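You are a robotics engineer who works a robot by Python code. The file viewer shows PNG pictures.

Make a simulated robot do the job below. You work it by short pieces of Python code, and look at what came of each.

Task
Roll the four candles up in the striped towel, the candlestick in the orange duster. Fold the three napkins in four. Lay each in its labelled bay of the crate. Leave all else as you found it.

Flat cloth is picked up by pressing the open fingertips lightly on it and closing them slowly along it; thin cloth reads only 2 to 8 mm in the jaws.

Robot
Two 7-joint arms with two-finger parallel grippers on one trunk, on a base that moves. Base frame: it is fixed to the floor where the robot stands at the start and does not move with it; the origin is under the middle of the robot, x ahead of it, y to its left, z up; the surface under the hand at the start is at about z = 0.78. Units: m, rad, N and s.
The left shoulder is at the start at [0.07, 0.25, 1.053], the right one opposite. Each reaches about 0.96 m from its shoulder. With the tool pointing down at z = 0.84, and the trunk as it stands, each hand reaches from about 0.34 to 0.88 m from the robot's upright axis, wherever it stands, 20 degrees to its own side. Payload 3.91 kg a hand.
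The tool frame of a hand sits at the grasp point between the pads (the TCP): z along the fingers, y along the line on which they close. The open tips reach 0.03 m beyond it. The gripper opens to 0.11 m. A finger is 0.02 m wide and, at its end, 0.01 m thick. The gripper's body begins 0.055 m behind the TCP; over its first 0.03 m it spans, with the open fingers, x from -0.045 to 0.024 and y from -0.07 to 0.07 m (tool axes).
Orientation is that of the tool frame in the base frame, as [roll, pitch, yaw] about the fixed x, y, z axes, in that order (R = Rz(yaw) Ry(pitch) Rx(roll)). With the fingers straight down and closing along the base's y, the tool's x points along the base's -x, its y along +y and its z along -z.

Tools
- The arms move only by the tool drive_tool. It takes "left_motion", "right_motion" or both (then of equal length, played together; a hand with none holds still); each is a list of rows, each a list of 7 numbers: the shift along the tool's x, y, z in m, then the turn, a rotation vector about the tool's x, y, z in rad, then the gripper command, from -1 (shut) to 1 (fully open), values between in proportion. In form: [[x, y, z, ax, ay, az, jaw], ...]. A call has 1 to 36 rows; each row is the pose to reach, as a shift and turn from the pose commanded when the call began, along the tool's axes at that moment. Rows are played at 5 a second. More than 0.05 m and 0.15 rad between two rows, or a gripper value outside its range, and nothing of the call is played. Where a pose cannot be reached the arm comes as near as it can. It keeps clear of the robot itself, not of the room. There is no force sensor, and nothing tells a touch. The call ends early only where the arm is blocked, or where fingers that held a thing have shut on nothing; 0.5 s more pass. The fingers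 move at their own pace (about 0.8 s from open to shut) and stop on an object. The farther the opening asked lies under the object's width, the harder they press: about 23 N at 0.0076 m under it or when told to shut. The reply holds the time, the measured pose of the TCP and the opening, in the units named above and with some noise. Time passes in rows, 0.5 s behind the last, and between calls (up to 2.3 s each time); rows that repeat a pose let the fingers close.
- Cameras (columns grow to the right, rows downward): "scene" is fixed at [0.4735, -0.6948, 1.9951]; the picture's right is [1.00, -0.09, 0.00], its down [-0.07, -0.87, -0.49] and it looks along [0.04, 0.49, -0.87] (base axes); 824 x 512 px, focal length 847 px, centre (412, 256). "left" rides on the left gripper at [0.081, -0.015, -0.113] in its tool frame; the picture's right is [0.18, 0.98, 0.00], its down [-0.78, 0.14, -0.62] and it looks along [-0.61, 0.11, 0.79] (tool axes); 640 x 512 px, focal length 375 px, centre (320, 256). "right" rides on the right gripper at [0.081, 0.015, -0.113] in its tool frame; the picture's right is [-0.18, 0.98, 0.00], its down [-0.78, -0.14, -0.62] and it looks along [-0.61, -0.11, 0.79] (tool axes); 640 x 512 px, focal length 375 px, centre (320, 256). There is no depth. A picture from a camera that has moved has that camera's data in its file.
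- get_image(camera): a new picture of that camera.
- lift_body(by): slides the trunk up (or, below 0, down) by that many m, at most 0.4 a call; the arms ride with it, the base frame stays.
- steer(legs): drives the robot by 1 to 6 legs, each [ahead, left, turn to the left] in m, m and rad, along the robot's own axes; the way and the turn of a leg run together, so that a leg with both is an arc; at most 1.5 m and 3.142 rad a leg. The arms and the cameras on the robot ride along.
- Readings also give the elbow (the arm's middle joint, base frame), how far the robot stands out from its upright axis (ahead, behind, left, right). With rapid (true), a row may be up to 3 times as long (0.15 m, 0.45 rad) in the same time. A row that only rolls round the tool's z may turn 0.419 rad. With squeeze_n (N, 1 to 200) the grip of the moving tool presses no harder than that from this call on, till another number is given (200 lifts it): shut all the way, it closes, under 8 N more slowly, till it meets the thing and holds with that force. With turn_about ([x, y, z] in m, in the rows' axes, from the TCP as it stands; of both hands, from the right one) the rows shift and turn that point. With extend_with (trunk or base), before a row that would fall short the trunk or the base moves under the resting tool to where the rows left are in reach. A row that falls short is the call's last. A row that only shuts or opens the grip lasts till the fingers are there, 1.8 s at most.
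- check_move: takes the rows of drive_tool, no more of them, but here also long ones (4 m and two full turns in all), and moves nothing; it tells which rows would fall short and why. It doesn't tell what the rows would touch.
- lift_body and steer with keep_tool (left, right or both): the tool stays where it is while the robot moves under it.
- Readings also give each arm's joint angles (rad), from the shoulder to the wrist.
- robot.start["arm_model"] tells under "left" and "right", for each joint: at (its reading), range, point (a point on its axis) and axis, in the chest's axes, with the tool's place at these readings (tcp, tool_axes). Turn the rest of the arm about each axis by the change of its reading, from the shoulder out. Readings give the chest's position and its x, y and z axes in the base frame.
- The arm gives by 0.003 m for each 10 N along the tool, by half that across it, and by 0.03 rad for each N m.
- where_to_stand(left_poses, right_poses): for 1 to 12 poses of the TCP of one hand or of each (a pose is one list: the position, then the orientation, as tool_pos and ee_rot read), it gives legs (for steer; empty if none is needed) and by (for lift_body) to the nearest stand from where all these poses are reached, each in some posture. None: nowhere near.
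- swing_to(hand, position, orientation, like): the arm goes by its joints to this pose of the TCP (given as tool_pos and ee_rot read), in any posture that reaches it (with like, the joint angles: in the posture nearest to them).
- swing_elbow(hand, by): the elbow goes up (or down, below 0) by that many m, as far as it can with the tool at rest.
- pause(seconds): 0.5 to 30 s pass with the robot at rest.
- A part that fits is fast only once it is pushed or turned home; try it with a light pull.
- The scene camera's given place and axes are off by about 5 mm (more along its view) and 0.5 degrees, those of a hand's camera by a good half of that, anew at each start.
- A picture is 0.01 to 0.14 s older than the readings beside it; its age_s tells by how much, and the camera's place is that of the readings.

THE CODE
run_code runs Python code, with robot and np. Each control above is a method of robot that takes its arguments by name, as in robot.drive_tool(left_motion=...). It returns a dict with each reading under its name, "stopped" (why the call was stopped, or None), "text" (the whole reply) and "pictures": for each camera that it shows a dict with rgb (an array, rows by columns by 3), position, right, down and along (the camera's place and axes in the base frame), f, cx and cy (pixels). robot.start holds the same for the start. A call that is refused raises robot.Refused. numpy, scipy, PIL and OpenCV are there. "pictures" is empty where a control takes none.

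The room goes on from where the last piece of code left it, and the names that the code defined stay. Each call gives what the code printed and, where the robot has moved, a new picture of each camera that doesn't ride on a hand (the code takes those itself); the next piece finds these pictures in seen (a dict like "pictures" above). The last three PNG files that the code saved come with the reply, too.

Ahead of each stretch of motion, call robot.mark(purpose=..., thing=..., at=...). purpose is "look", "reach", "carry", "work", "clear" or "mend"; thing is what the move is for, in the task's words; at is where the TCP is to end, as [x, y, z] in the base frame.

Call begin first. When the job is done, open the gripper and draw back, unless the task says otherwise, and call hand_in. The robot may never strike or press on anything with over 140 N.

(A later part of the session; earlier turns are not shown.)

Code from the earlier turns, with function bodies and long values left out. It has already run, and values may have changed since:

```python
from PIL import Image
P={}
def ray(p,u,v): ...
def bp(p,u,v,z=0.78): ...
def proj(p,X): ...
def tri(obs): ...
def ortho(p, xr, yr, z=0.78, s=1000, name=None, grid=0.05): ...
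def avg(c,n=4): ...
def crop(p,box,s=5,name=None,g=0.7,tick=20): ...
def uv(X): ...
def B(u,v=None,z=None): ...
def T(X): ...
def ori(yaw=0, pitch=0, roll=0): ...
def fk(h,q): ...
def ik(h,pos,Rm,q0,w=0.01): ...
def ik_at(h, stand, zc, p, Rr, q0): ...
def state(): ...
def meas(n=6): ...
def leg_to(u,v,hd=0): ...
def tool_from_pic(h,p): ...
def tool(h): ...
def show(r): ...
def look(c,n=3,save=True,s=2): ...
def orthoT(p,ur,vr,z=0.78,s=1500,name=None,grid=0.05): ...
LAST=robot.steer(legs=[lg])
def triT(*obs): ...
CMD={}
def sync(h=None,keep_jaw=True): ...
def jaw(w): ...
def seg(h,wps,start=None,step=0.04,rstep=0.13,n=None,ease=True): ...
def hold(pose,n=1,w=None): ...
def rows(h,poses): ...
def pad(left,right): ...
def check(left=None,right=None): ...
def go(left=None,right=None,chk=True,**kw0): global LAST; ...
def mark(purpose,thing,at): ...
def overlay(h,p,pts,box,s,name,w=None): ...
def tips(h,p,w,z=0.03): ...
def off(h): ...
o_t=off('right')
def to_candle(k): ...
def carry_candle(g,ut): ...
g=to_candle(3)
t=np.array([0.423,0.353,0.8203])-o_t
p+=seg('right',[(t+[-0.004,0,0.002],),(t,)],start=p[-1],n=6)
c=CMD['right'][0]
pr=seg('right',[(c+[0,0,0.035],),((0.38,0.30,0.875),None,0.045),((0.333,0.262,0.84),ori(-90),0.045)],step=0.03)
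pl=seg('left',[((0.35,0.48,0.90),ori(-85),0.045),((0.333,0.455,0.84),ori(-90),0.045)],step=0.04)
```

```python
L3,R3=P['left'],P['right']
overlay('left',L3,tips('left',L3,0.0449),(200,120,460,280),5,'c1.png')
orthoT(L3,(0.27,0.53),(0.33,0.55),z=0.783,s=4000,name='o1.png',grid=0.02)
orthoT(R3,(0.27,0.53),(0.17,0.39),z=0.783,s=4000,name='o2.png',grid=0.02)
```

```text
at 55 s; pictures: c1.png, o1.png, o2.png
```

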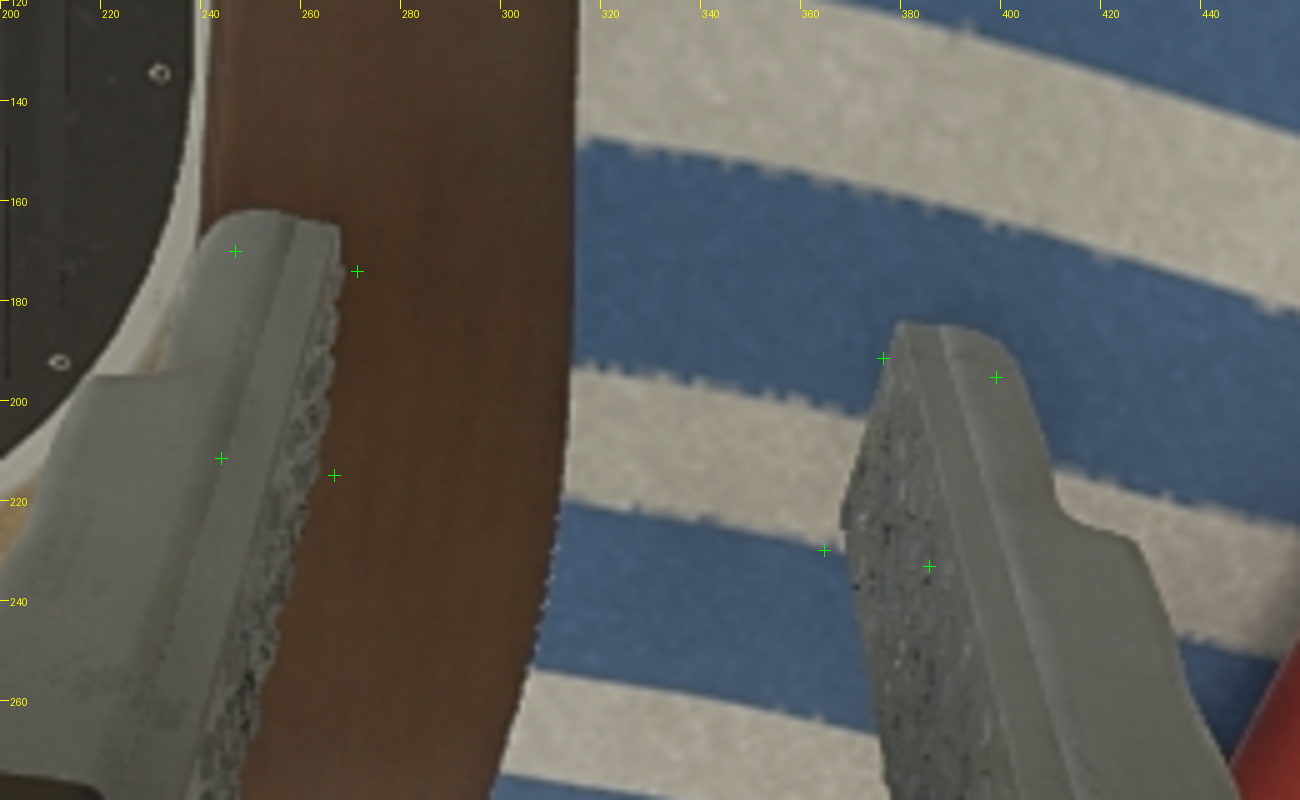

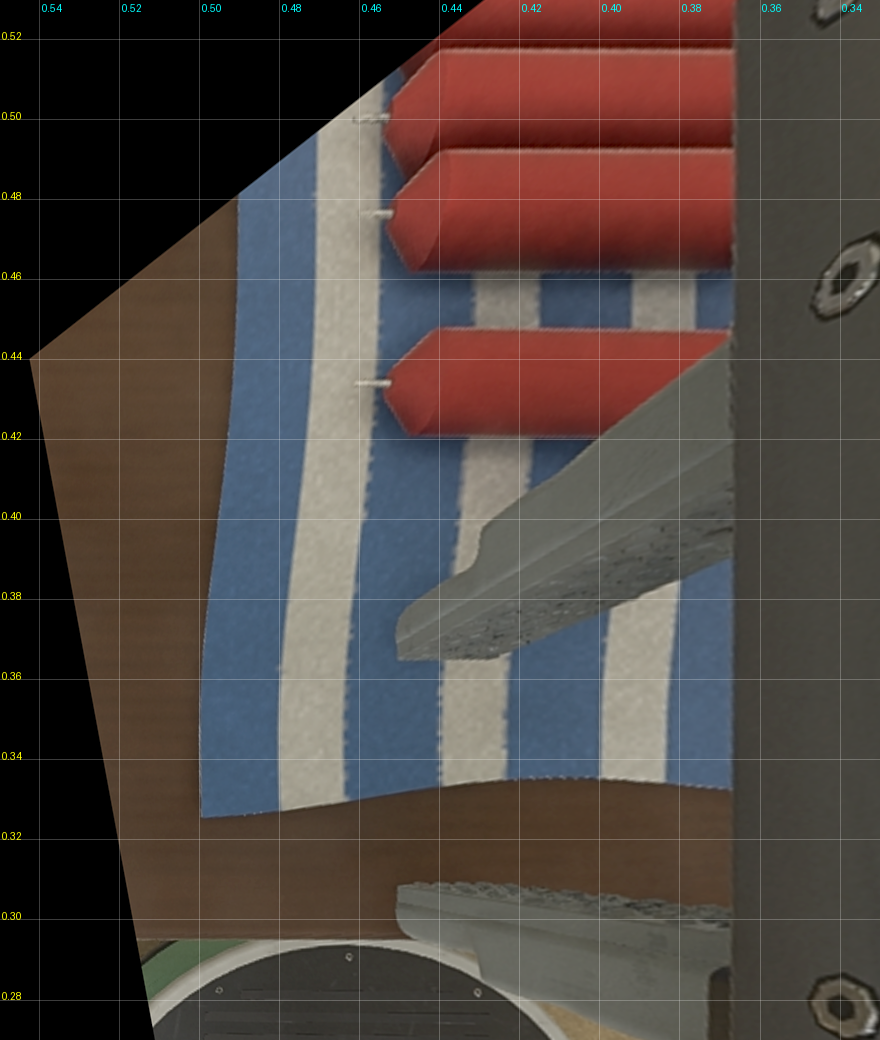

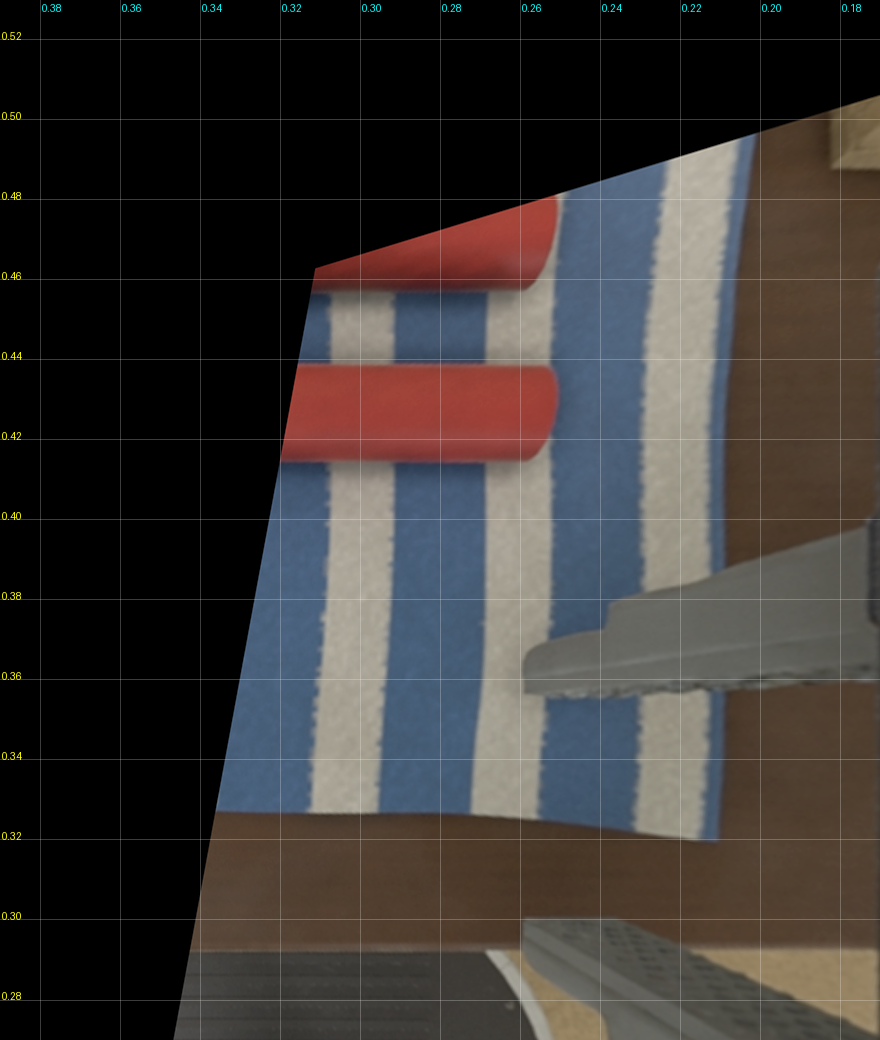

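```python
sync()
pl=seg('left',[((0.349,0.451,0.825),ori(-90)),((0.349,0.451,0.812),)],n=5)
pr=seg('right',[((0.3435,0.262,0.825),ori(-90)),((0.3435,0.262,0.812),)],n=5)
mark('reach','striped towel',(0.349,0.451,0.812))
go(pl,pr)
def both(box=(160,60,520,320),s=2.2,name='c1.png',n=2):
    a=crop(look('left',n,False),box,s,g=0.8,tick=40);b=crop(look('right',n,False),box,s,g=0.8,tick=40)
    I=Image.new('RGB',(a.width*2+6,a.height));I.paste(a,(0,0));I.paste(b,(a.width+6,0));I.save(name)
both()
```

```text
t 56.8 stopped None
left [0.3487 0.4524 0.8135] yaw,roll,pitch [-89.8  -0.2   0.3] open 0.0449 q [ 1.76  0.91 -1.94  2.34  1.5  -1.33 -0.15] elb [0.27 0.8  1.09]
right [0.3448 0.2625 0.8126] yaw,roll,pitch [-90.2  -0.   -0.2] open 0.0452 q [ 1.84  0.23 -1.96  2.09 -1.5   1.16  0.22] elb [ 0.39 -0.08  1.15]
base [-0.0584  0.2501] -0.003 chest z 1.0524
 err left [-0.2  0.8  1.1] mm [-0.15  0.27  0.19]
 err right [0.3 0.1 0.1] mm [ 0.11 -0.19 -0.12]
at 57 s; pictures: scene, c1.png
```

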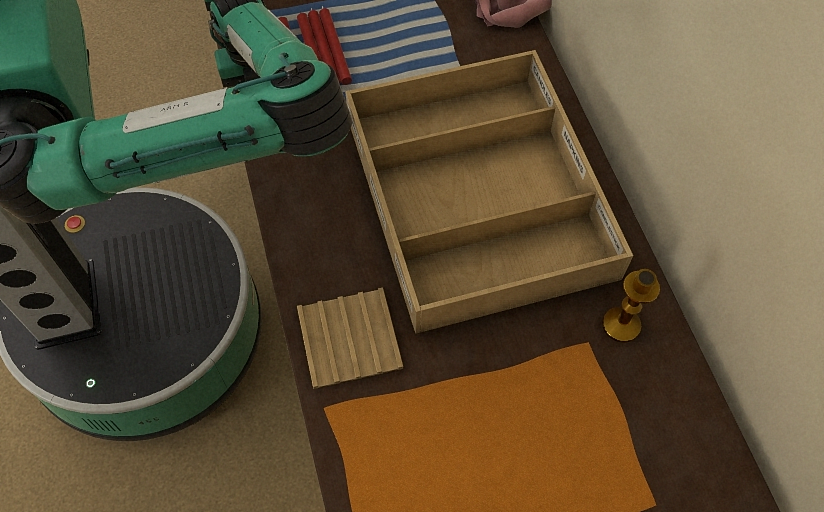

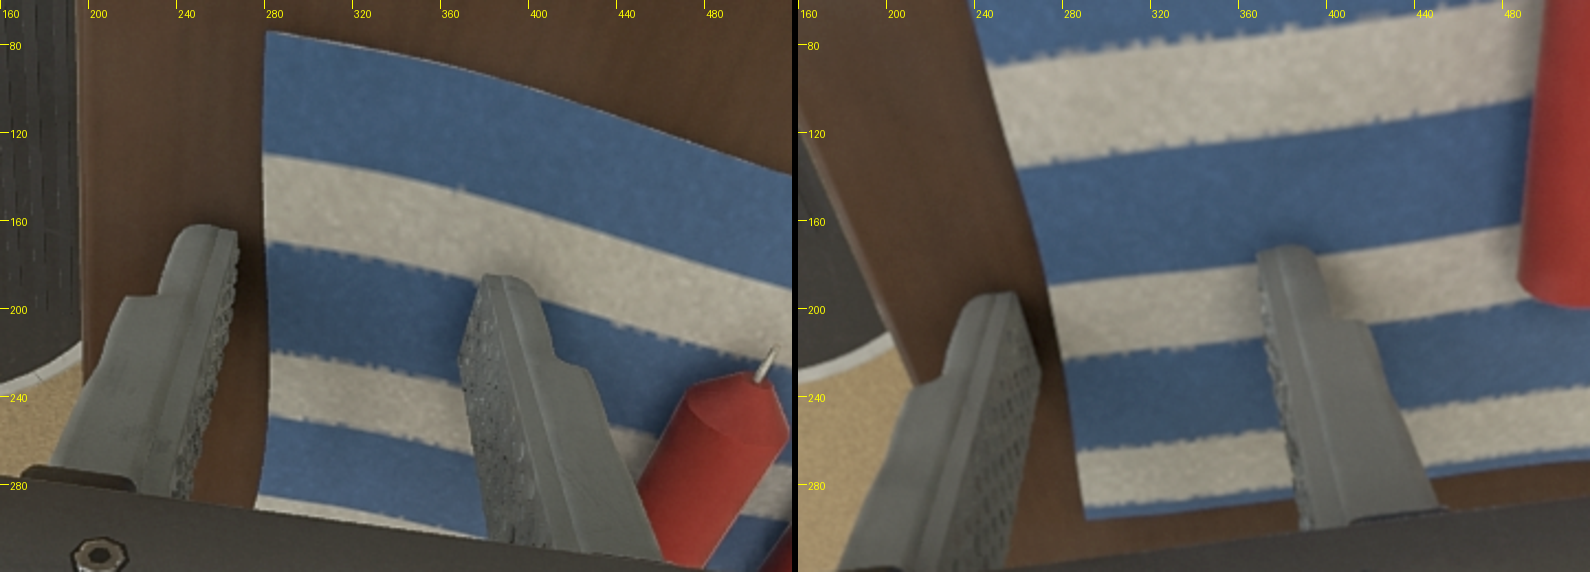

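```python
def nudge(dl=None,dr=None,n=1,w=None,**kw):
    pl=seg('left',[(CMD['left'][0]+np.array(dl),None,w)],n=n,ease=False) if dl is not None else None
    pr=seg('right',[(CMD['right'][0]+np.array(dr),None,w)],n=n,ease=False) if dr is not None else None
    return go(pl,pr,**kw)
nudge([0,0,-0.0015],[0,0,-0.003])
both()
```

```text
t 57.2 stopped None
left [0.349  0.4522 0.8133] yaw,roll,pitch [-89.8  -0.2   0.1] open 0.0447 q [ 1.76  0.91 -1.94  2.34  1.5  -1.33 -0.15] elb [0.27 0.8  1.09]
right [0.3439 0.2626 0.812 ] yaw,roll,pitch [-90.2   0.1  -0.5] open 0.0452 q [ 1.84  0.23 -1.96  2.09 -1.51  1.16  0.22] elb [ 0.39 -0.08  1.15]
base [-0.0584  0.2501] -0.003 chest z 1.0524
 err left [-0.1  0.5  2.4] mm [-0.12  0.12  0.2 ]
 err right [-0.2  0.2  2.6] mm [ 0.13 -0.42 -0.15]
at 57 s; pictures: scene, c1.png
```

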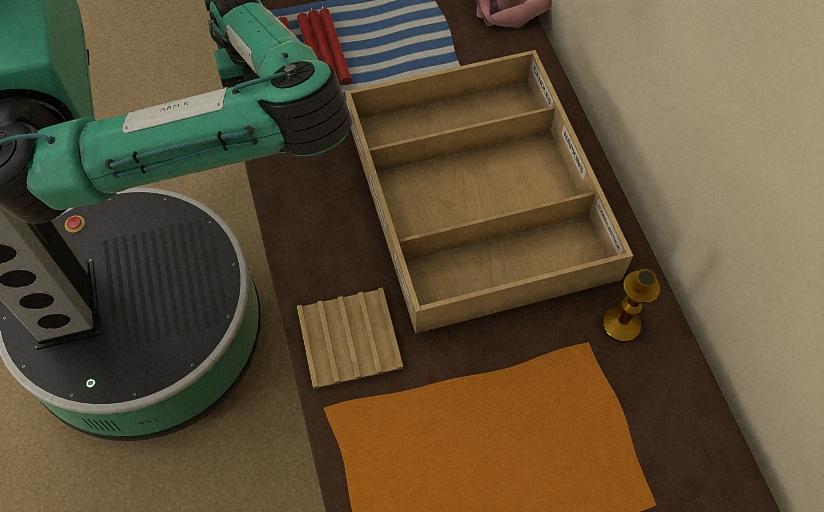

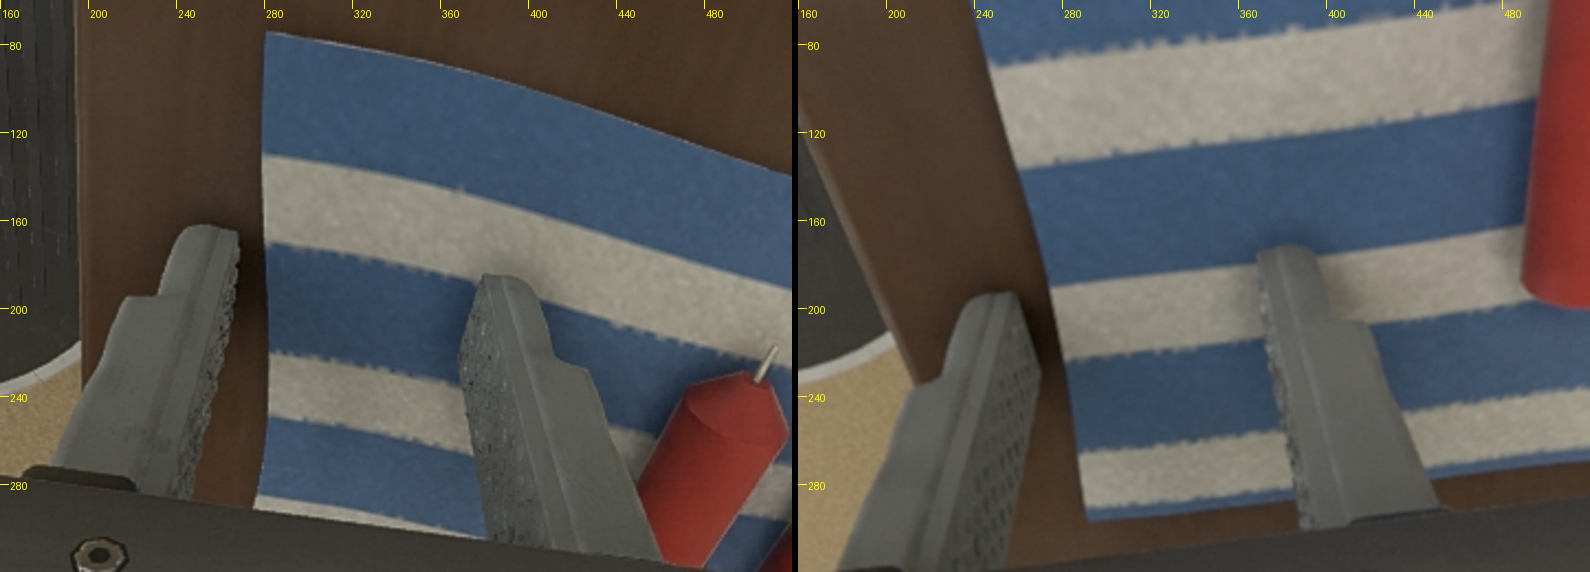

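```python
def pinch(h,shift,dz=0.0,ws=None):
    p0,R_,w0=CMD[h];out=[]
    ws=ws or list(np.linspace(w0,0.014,max(2,int(round((w0-0.014)/0.006))+1))[1:])+[0,0,0]
    for w in ws:
        f=(w0-max(w,0.003))/w0
        out.append([p0+np.array(shift)*f+[0,0,dz],R_,w])
    return out
mark('reach','striped towel',CMD['left'][0]+[0.021,0,0])
go(pinch('left',[0.0225,0,0],0.0008),pinch('right',[0.0225,0,0],0.0008),squeeze_n=25)
both()
```

```text
t 58.9 stopped None
left [0.3694 0.4518 0.8134] yaw,roll,pitch [-89.9  -0.2   0.4] open 0.007 q [ 1.75  0.9  -1.93  2.27  1.52 -1.33 -0.2 ] elb [0.28 0.8  1.09]
right [0.3647 0.2621 0.8125] yaw,roll,pitch [-90.2  -0.3  -0.3] open 0.0078 q [ 1.84  0.23 -1.97  2.03 -1.48  1.17  0.16] elb [ 0.39 -0.08  1.15]
base [-0.0584  0.2501] -0.003 chest z 1.0528
 err left [-0.7  0.2  1.8] mm [-0.08  0.45  0.05]
 err right [-0.5 -0.2  1.9] mm [-0.27 -0.3  -0.11]
at 59 s; pictures: scene, c1.png
```

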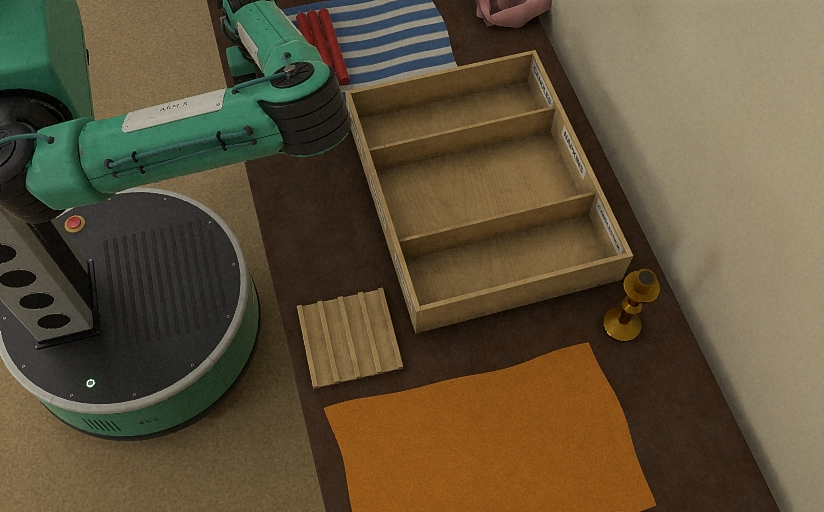

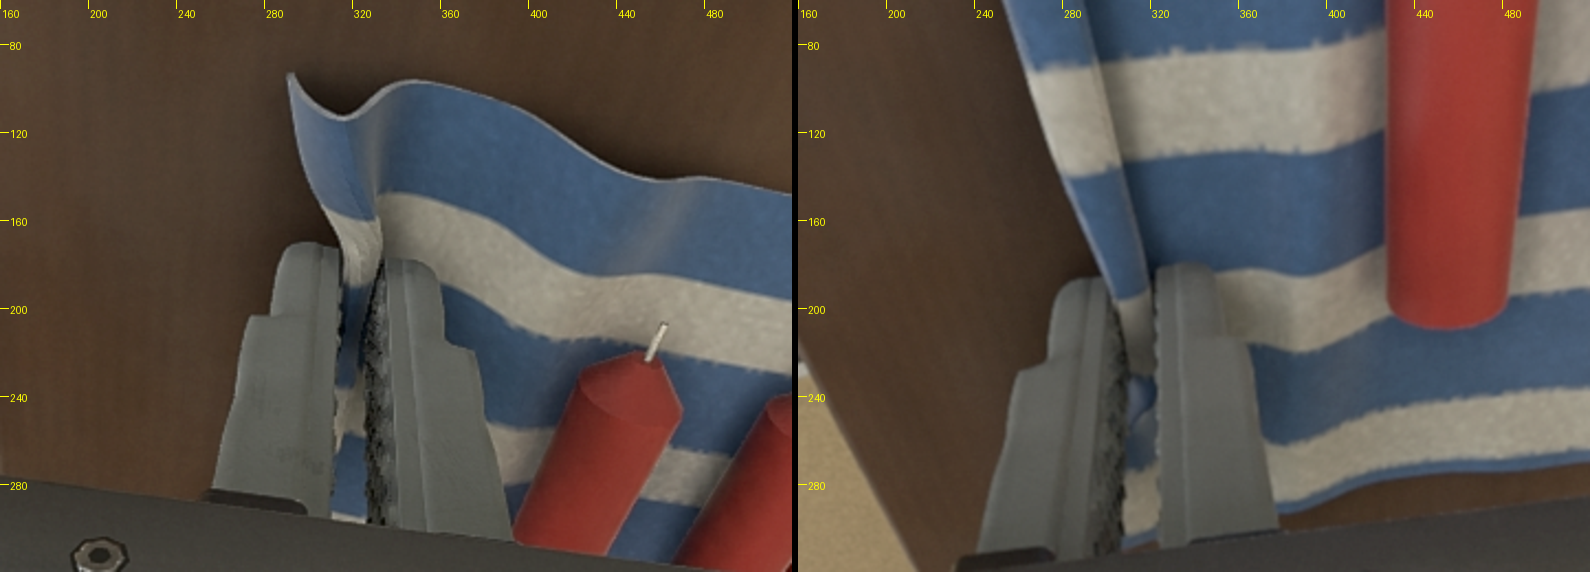

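```python
def tip2tcp(tip,Rr,d=0.03): return np.array(tip,float)-T(Rr.apply([0,0,d]))
def tipway(v,pts,yaw=-90,dz=0,du=0):
    return [(tip2tcp((u+du,v,z+dz),ori(yaw,pt)),ori(yaw,pt)) for u,z,pt in pts]
pts=[(0.377,0.81,3),(0.41,0.836,12),(0.46,0.838,20),(0.51,0.826,25)]
pl=seg('left',tipway(0.451,pts),n=12);pr=seg('right',tipway(0.262,pts,dz=-0.001,du=-0.004),n=12)
mark('work','striped towel',pl[-1][0])
go(pl,pr)
both((0,0,640,340),1.25)
```

```text
t 62.1 stopped None
left [0.5225 0.4521 0.8529] yaw,roll,pitch [-89.8  -0.1  25. ] open 0.0023 q [ 1.72  0.62 -1.86  1.52  2.03 -1.66 -0.72] elb [0.35 0.72 1.1 ]
right [0.5185 0.262  0.8537] yaw,roll,pitch [-90.1  -0.3  24.7] open 0.0075 q [ 1.7   0.17 -1.84  1.3  -1.01  1.58 -0.52] elb [ 0.41 -0.05  1.1 ]
base [-0.0584  0.2501] -0.003 chest z 1.0527
 err left [-0.4  0.4 -0.6] mm [0.01 0.03 0.19]
 err right [-0.5 -0.4  1.2] mm [-0.23 -0.29  0.13]
at 62 s; pictures: scene, c1.png
```

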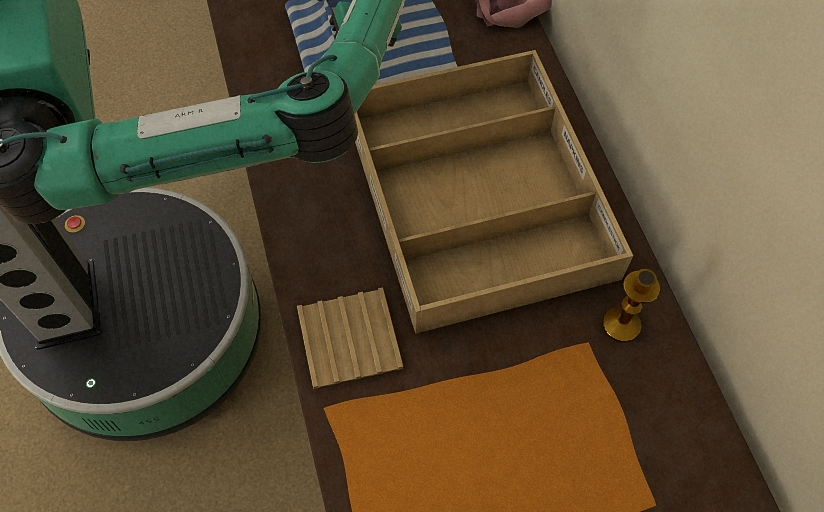

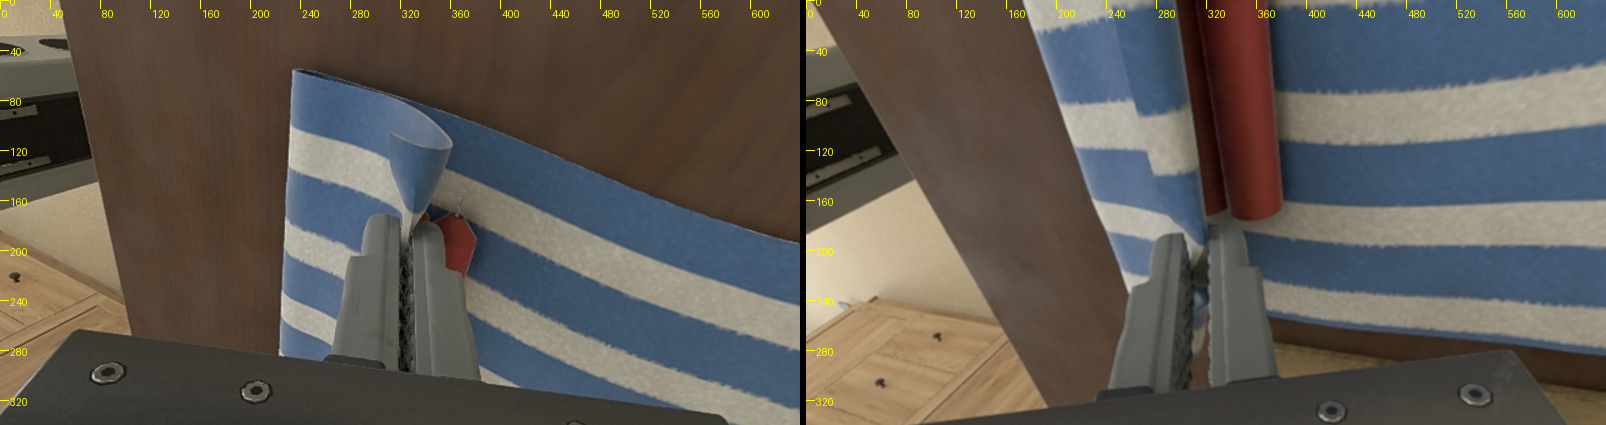

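```python
def ortho2(ur,vl,vr,z,s=3000,name='o1.png',grid=0.02):
    a=orthoT(P['left'],ur,vl,z=z,s=s,grid=grid);b=orthoT(P['right'],ur,vr,z=z,s=s,grid=grid)
    I=Image.new('RGB',(a.width+b.width+6,a.height));I.paste(a,(0,0));I.paste(b,(a.width+6,0));I.save(name)
ortho2((0.38,0.64),(0.34,0.56),(0.16,0.38),0.794,3500)
```

```text
at 62 s; pictures: o1.png
```

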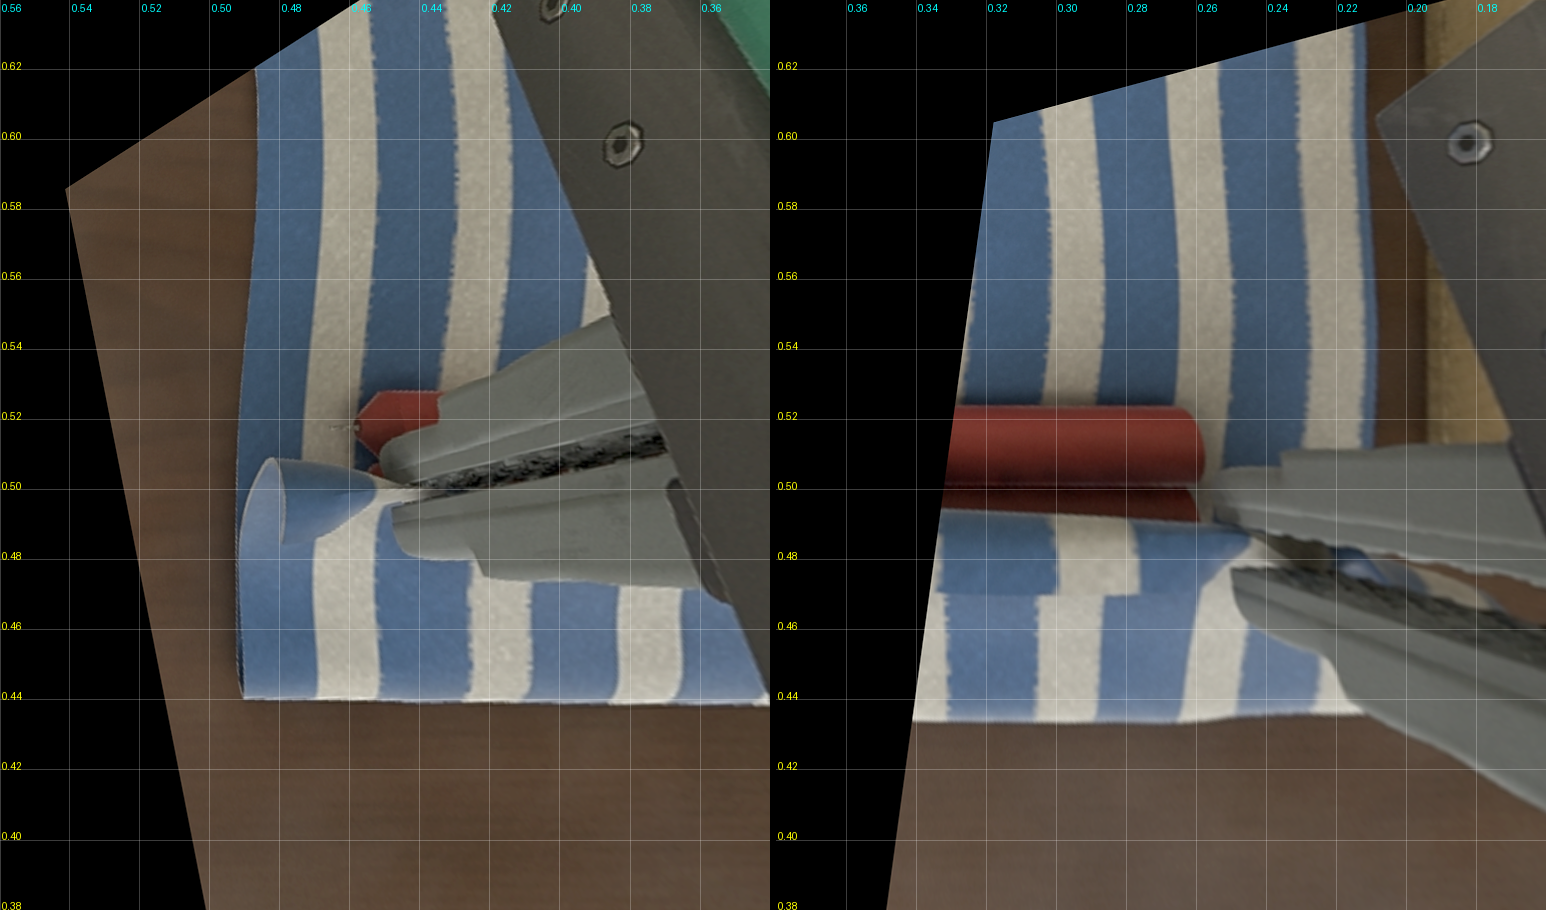

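```python
pts=[(0.538,0.820,25),(0.560,0.812,25),(0.569,0.797,25)]
pl=seg('left',tipway(0.451,pts),n=7);pr=seg('right',tipway(0.262,pts,dz=-0.001,du=-0.004),n=7)
mark('work','striped towel',pl[-1][0])
go(pl,pr)
both((0,0,640,340),1.25)
ortho2((0.42,0.68),(0.34,0.56),(0.16,0.38),0.794,3500)
```

```text
t 64.0 stopped None
left [0.5819 0.4521 0.8235] yaw,roll,pitch [-89.9  -0.2  25. ] open 0.0023 q [ 1.66  0.51 -1.87  1.25  2.01 -1.68 -0.86] elb [0.37 0.68 1.08]
right [0.5785 0.2618 0.8254] yaw,roll,pitch [-90.1  -0.3  24.7] open 0.0075 q [ 1.63  0.07 -1.85  1.   -1.04  1.65 -0.69] elb [ 0.41 -0.01  1.07]
base [-0.0584  0.2501] -0.003 chest z 1.0522
 err left [ 0.   0.3 -0.9] mm [0.   0.04 0.16]
 err right [ 0.2 -0.5  1.9] mm [-0.19 -0.25  0.12]
at 64 s; pictures: scene, c1.png, o1.png
```

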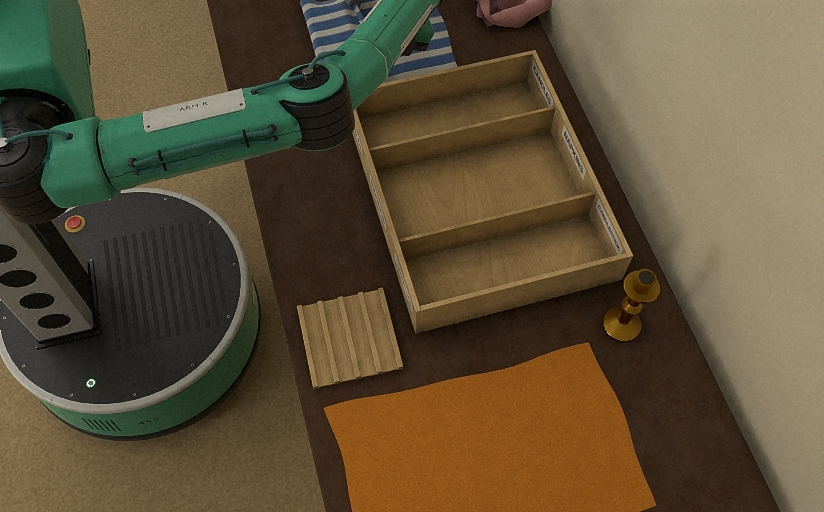

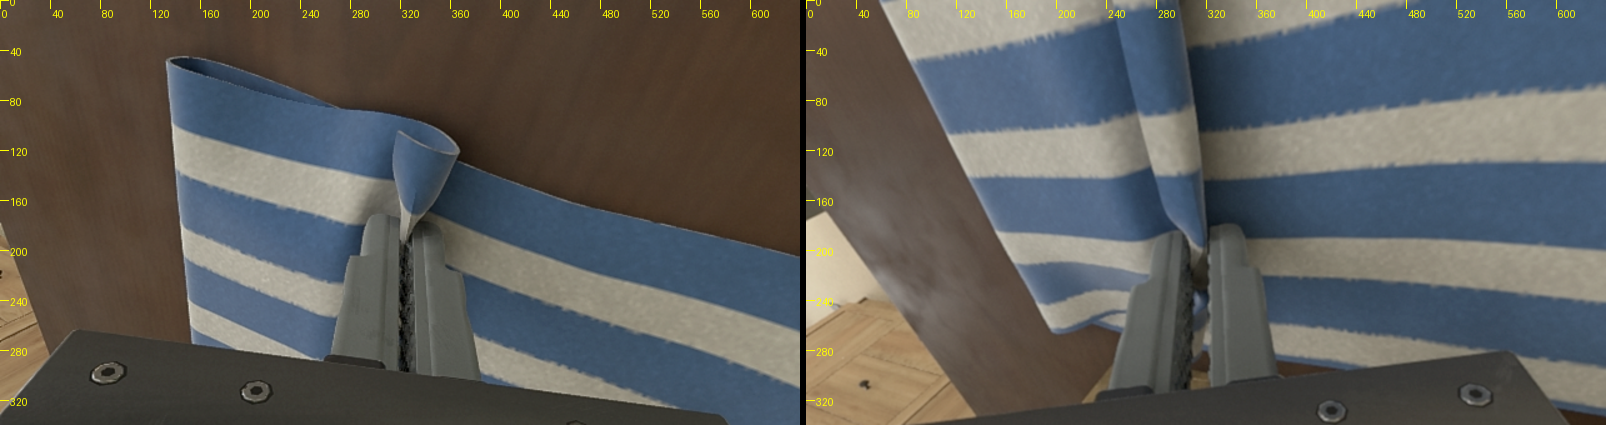

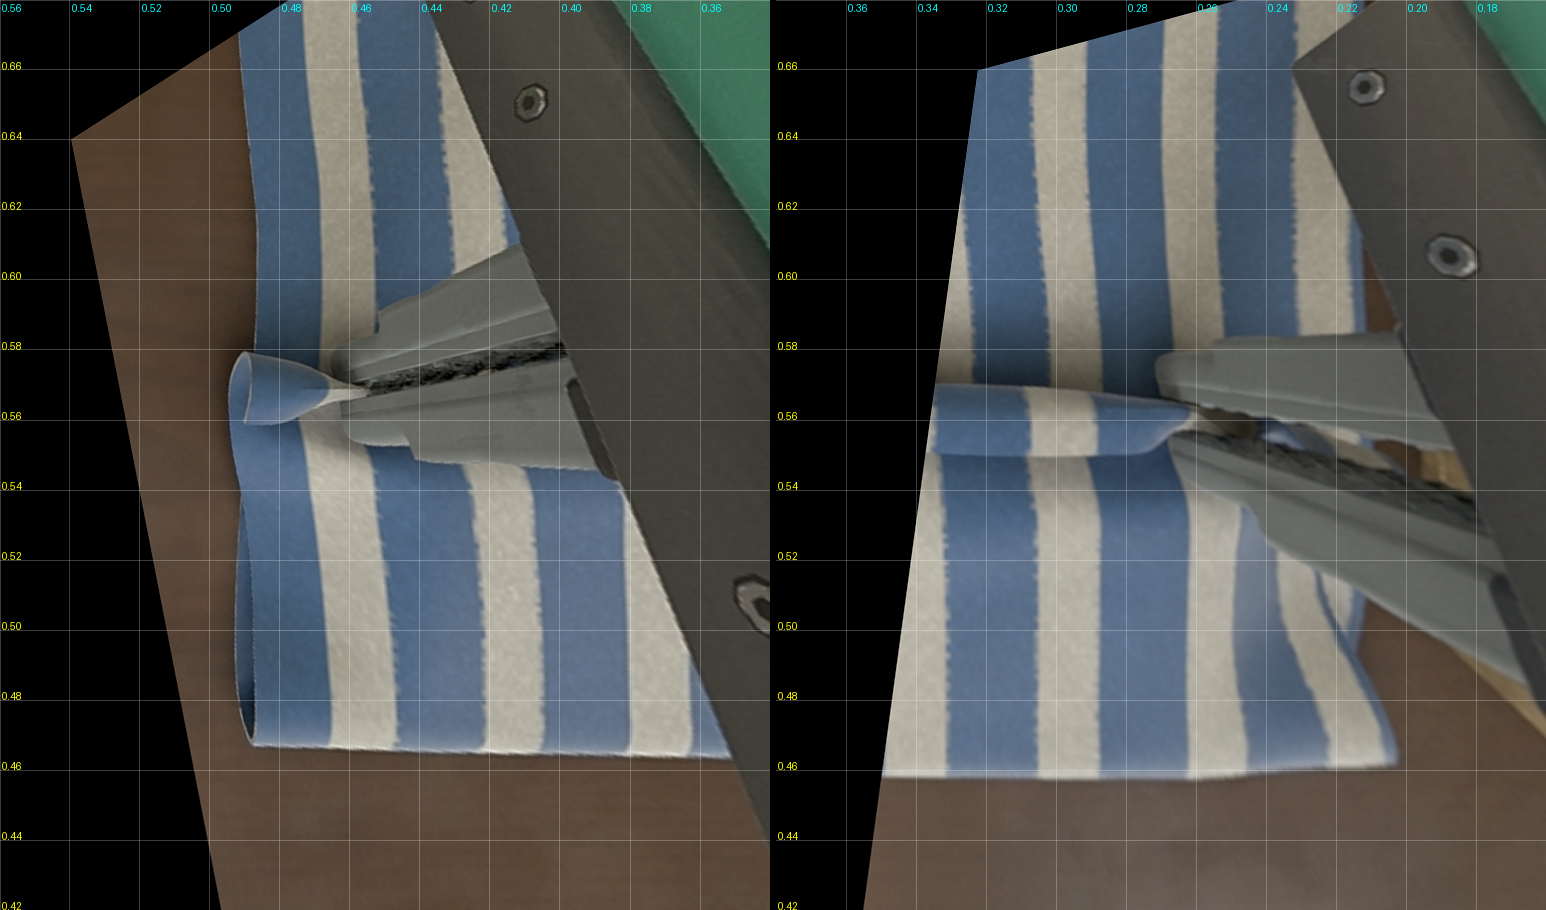

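```python
stand=(-0.0584,0.2501,-0.003)
for zc in [1.052,1.15,1.25]:
  for u in [0.38,0.48]:
    for pit in [-35,50,65,75]:
        s=''
        for h,v,ro in [('left',0.435,-12),('right',0.275,0),('left',0.353,0)]:
            q,e=ik_at(h,stand,zc,(u,v,0.825),ori(-90,pit,ro),np.array(LAST[h+'_joint angles']));s+=f' {h[0]} {q.round(1)} {e:.3f}'
        print(zc,u,pit,s)
for sp,ro in [(0.165,0),(0.165,-10),(0.15,-15),(0.13,-20),(0.13,-30)]:
    pl=[[np.array([0.5,0.353+sp/2,0.87]),ori(-90,0,ro),0.11]];pr=[[np.array([0.5,0.353-sp/2,0.87]),ori(-90,0,0),0.11]]
    print(sp,ro,check(pl,pr))
print(T(ori(-90,0,-12).apply([0,0,-1])))
```

```text
1.052 0.38 -35  l [ 1.3  1.1 -1.6  2.5  0.7 -1.2 -0.1] 0.012 r [ 1.6  0.2 -1.8  2.2 -2.3  1.7  0.5] 0.000 l [ 1.5  0.6 -1.7  2.4  0.8 -1.7  0.3] 0.000
1.052 0.38 50  l [ 1.6  0.8 -1.9  1.8  2.4 -1.6 -0.6] 0.000 r [ 1.6  0.2 -1.8  1.5 -0.7  1.6 -0.4] 0.000 l [ 1.6  0.5 -1.9  1.7  2.4 -1.6 -0.5] 0.000
1.052 0.38 65  l [ 1.5  0.7 -1.9  1.6  2.5 -1.7 -0.6] 0.000 r [ 1.5  0.2 -1.8  1.4 -0.6  1.8 -0.4] 0.000 l [ 1.5  0.4 -1.9  1.6  2.5 -1.8 -0.5] 0.000
1.052 0.38 75  l [ 1.5  0.7 -1.9  1.6  2.7 -1.8 -0.6] 0.000 r [ 1.4  0.1 -1.8  1.3 -0.5  1.9 -0.4] 0.000 l [ 1.5  0.4 -1.9  1.5  2.7 -1.9 -0.5] 0.000
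1.052 0.48 -35  l [ 1.4  1.  -1.6  2.3  0.8 -1.1 -0.2] 0.000 r [ 1.6  0.3 -1.8  2.  -2.2  1.5  0.2] 0.000 l [ 1.5  0.6 -1.7  2.2  0.8 -1.5  0.1] 0.000
1.052 0.48 50  l [ 1.6  0.6 -1.8  1.4  2.4 -1.8 -0.7] 0.000 r [ 1.5  0.1 -1.8  1.1 -0.8  1.8 -0.6] 0.000 l [ 1.6  0.4 -1.9  1.3  2.3 -1.8 -0.6] 0.000
1.052 0.48 65  l [ 1.5  0.5 -1.9  1.2  2.5 -2.  -0.7] 0.000 r [ 1.5 -0.  -2.   0.9 -0.5  2.  -0.7] 0.000 l [ 1.6  0.3 -2.   1.1  2.6 -2.  -0.7] 0.000
1.052 0.48 75  l [ 1.6  0.4 -2.3  1.2  2.8 -2.  -0.9] 0.004 r [ 1.7 -0.1 -2.5  0.9 -0.   2.  -0.9] 0.019 l [ 1.7  0.2 -2.3  1.1  2.8 -2.  -0.9] 0.018
1.15 0.38 -35  l [ 1.1  1.  -1.7  2.4  0.4 -1.2  0. ] 0.000 r [ 1.4  0.2 -1.9  2.1 -2.5  1.6  0.5] 0.000 l [ 1.3  0.6 -1.8  2.3  0.5 -1.6  0.3] 0.000
1.15 0.38 50  l [ 1.4  0.7 -1.9  1.7  2.3 -1.5 -0.7] 0.000 r [ 1.4  0.2 -1.9  1.4 -0.8  1.5 -0.5] 0.000 l [ 1.4  0.5 -1.9  1.6  2.2 -1.6 -0.6] 0.000
1.15 0.38 65  l [ 1.4  0.6 -1.9  1.5  2.4 -1.7 -0.7] 0.000 r [ 1.3  0.1 -1.9  1.2 -0.7  1.7 -0.5] 0.000 l [ 1.4  0.4 -1.9  1.4  2.4 -1.8 -0.6] 0.000
1.15 0.38 75  l [ 1.3  0.6 -1.9  1.4  2.5 -1.8 -0.7] 0.000 r [ 1.3  0.1 -1.9  1.1 -0.6  1.9 -0.5] 0.000 l [ 1.3  0.4 -1.9  1.3  2.5 -1.9 -0.6] 0.000
1.15 0.48 -35  l [ 1.2  0.9 -1.7  2.2  0.6 -1.  -0.1] 0.000 r [ 1.4  0.2 -1.9  1.9 -2.4  1.4  0.3] 0.000 l [ 1.3  0.6 -1.8  2.1  0.6 -1.4  0.1] 0.000
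1.15 0.48 50  l [ 1.4  0.6 -1.9  1.3  2.3 -1.7 -0.8] 0.000 r [ 1.4  0.  -1.9  1.  -0.9  1.8 -0.7] 0.000 l [ 1.4  0.3 -1.9  1.2  2.2 -1.8 -0.7] 0.000
1.15 0.48 65  l [ 1.3  0.5 -1.9  1.1  2.4 -1.9 -0.8] 0.000 r [ 1.4 -0.1 -2.   0.7 -0.6  2.  -0.8] 0.000 l [ 1.4  0.2 -1.9  1.   2.4 -2.  -0.8] 0.000
1.15 0.48 75  l [ 1.4  0.3 -2.3  1.   2.8 -2.  -1. ] 0.000 r [ 1.5 -0.2 -2.5  0.7 -0.1  2.  -1. ] 0.021 l [ 1.5  0.1 -2.4  0.9  2.8 -2.  -1. ] 0.011
1.25 0.38 -35  l [ 0.9  1.  -1.8  2.2  0.2 -1.   0.1] 0.000 r [ 1.2  0.2 -2.   2.  -2.7  1.5  0.5] 0.000 l [ 1.1  0.6 -1.9  2.2  0.3 -1.5  0.3] 0.000
1.25 0.38 50  l [ 1.3  0.6 -1.9  1.5  2.2 -1.4 -0.8] 0.000 r [ 1.3  0.1 -1.9  1.2 -0.9  1.5 -0.6] 0.000 l [ 1.3  0.4 -2.   1.4  2.1 -1.5 -0.7] 0.000
1.25 0.38 65  l [ 1.2  0.5 -1.9  1.3  2.3 -1.7 -0.8] 0.000 r [ 1.2  0.  -1.9  1.  -0.8  1.8 -0.7] 0.000 l [ 1.2  0.3 -1.9  1.2  2.3 -1.7 -0.8] 0.000
1.25 0.38 75  l [ 1.1  0.5 -1.9  1.2  2.4 -1.8 -0.8] 0.000 r [ 1.1 -0.  -1.9  0.8 -0.7  1.9 -0.7] 0.000 l [ 1.1  0.3 -1.9  1.1  2.4 -1.9 -0.8] 0.000
1.25 0.48 -35  l [ 1.   0.9 -1.7  2.   0.4 -0.9 -0.1] 0.000 r [ 1.3  0.2 -2.   1.7 -2.6  1.3  0.3] 0.000 l [ 1.2  0.6 -1.9  1.9  0.4 -1.3  0.1] 0.000
1.25 0.48 50  l [ 1.3  0.5 -1.9  1.1  2.2 -1.6 -1. ] 0.000 r [ 1.2 -0.1 -1.9  0.7 -1.   1.8 -0.8] 0.000 l [ 1.3  0.2 -1.9  1.   2.1 -1.7 -0.9] 0.000
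1.25 0.48 65  l [ 1.2  0.3 -1.8  0.8  2.3 -1.9 -1. ] 0.000 r [ 1.2 -0.3 -2.5  0.3 -0.3  2.  -1.1] 0.009 l [ 1.2  0.1 -2.   0.7  2.3 -2.  -1. ] 0.000
1.25 0.48 75  l [ 1.3  0.2 -2.5  0.6  2.8 -2.  -1.2] 0.005 r [ 1.2 -0.2 -2.5  0.5 -0.2  2.  -1. ] 0.039 l [ 1.3 -0.  -2.5  0.6  2.8 -2.  -1.2] 0.020
0.165 0 every row is in reach
0.165 -10 every row is in reach
0.15 -15 every row is in reach
0.13 -20 every row is in reach
0.13 -30 every row is in reach
[-0.      0.2079  0.9781]
at 64 s; pictures: scene
```

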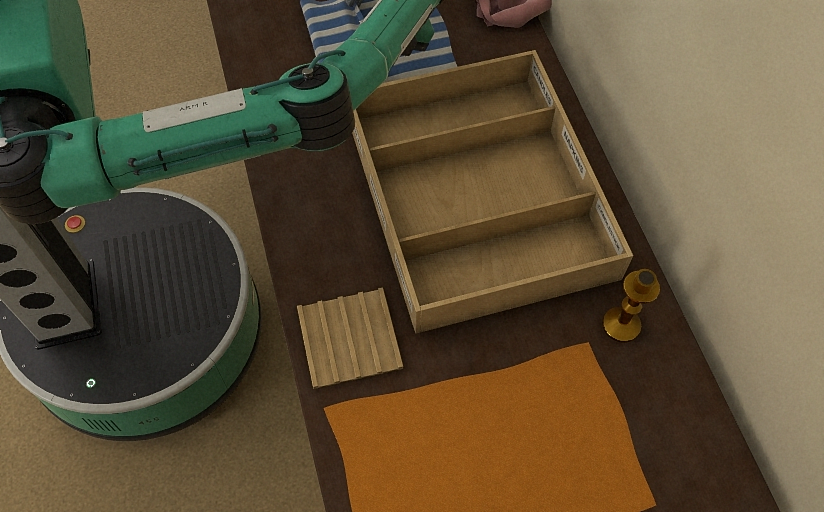

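```python
cl,cr=CMD['left'],CMD['right']
pl=seg('left',[(cl[0]+[0.012,0,0.003],None,0.026)],n=3,ease=False);pr=seg('right',[(cr[0]+[0.012,0,0.003],None,0.03)],n=3,ease=False)
OL=lambda pit:ori(-90,pit,-15)
OR=lambda pit:ori(-90,pit,0)
pl+=seg('left',[(cl[0]+[0.022,0,0.04],ori(-90,20,-3),0.04),(tip2tcp((0.51,0.432,0.84),OL(0)),OL(0),0.11)],start=pl[-1],n=8)
pr+=seg('right',[(cr[0]+[0.022,0,0.04],OR(20),0.04),(tip2tcp((0.506,0.277,0.84),OR(0)),OR(0),0.11)],start=pr[-1],n=8)
mark('clear','striped towel',pl[-1][0])
go(pl,pr)
both((0,0,640,340),1.25)
ortho2((0.42,0.68),(0.34,0.56),(0.16,0.38),0.794,3500)
```

```text
t 66.8 stopped None
left [0.51   0.4414 0.8688] yaw,roll,pitch [-90.  -15.2   0.1] open 0.1099 q [ 1.75  0.85 -1.8   1.86  1.81 -1.23 -0.61] elb [0.29 0.79 1.1 ]
right [0.5066 0.2765 0.8711] yaw,roll,pitch [-90.1  -0.3  -0. ] open 0.1099 q [ 1.86  0.2  -1.91  1.61 -1.29  1.3  -0.25] elb [ 0.39 -0.06  1.16]
base [-0.0583  0.2501] -0.003 chest z 1.0518
 err left [-0.1  1.  -0.4] mm [-0.08  0.09  0.05]
 err right [-0.  -0.7  0.7] mm [-0.25  0.04 -0.06]
at 67 s; pictures: scene, c1.png, o1.png
```

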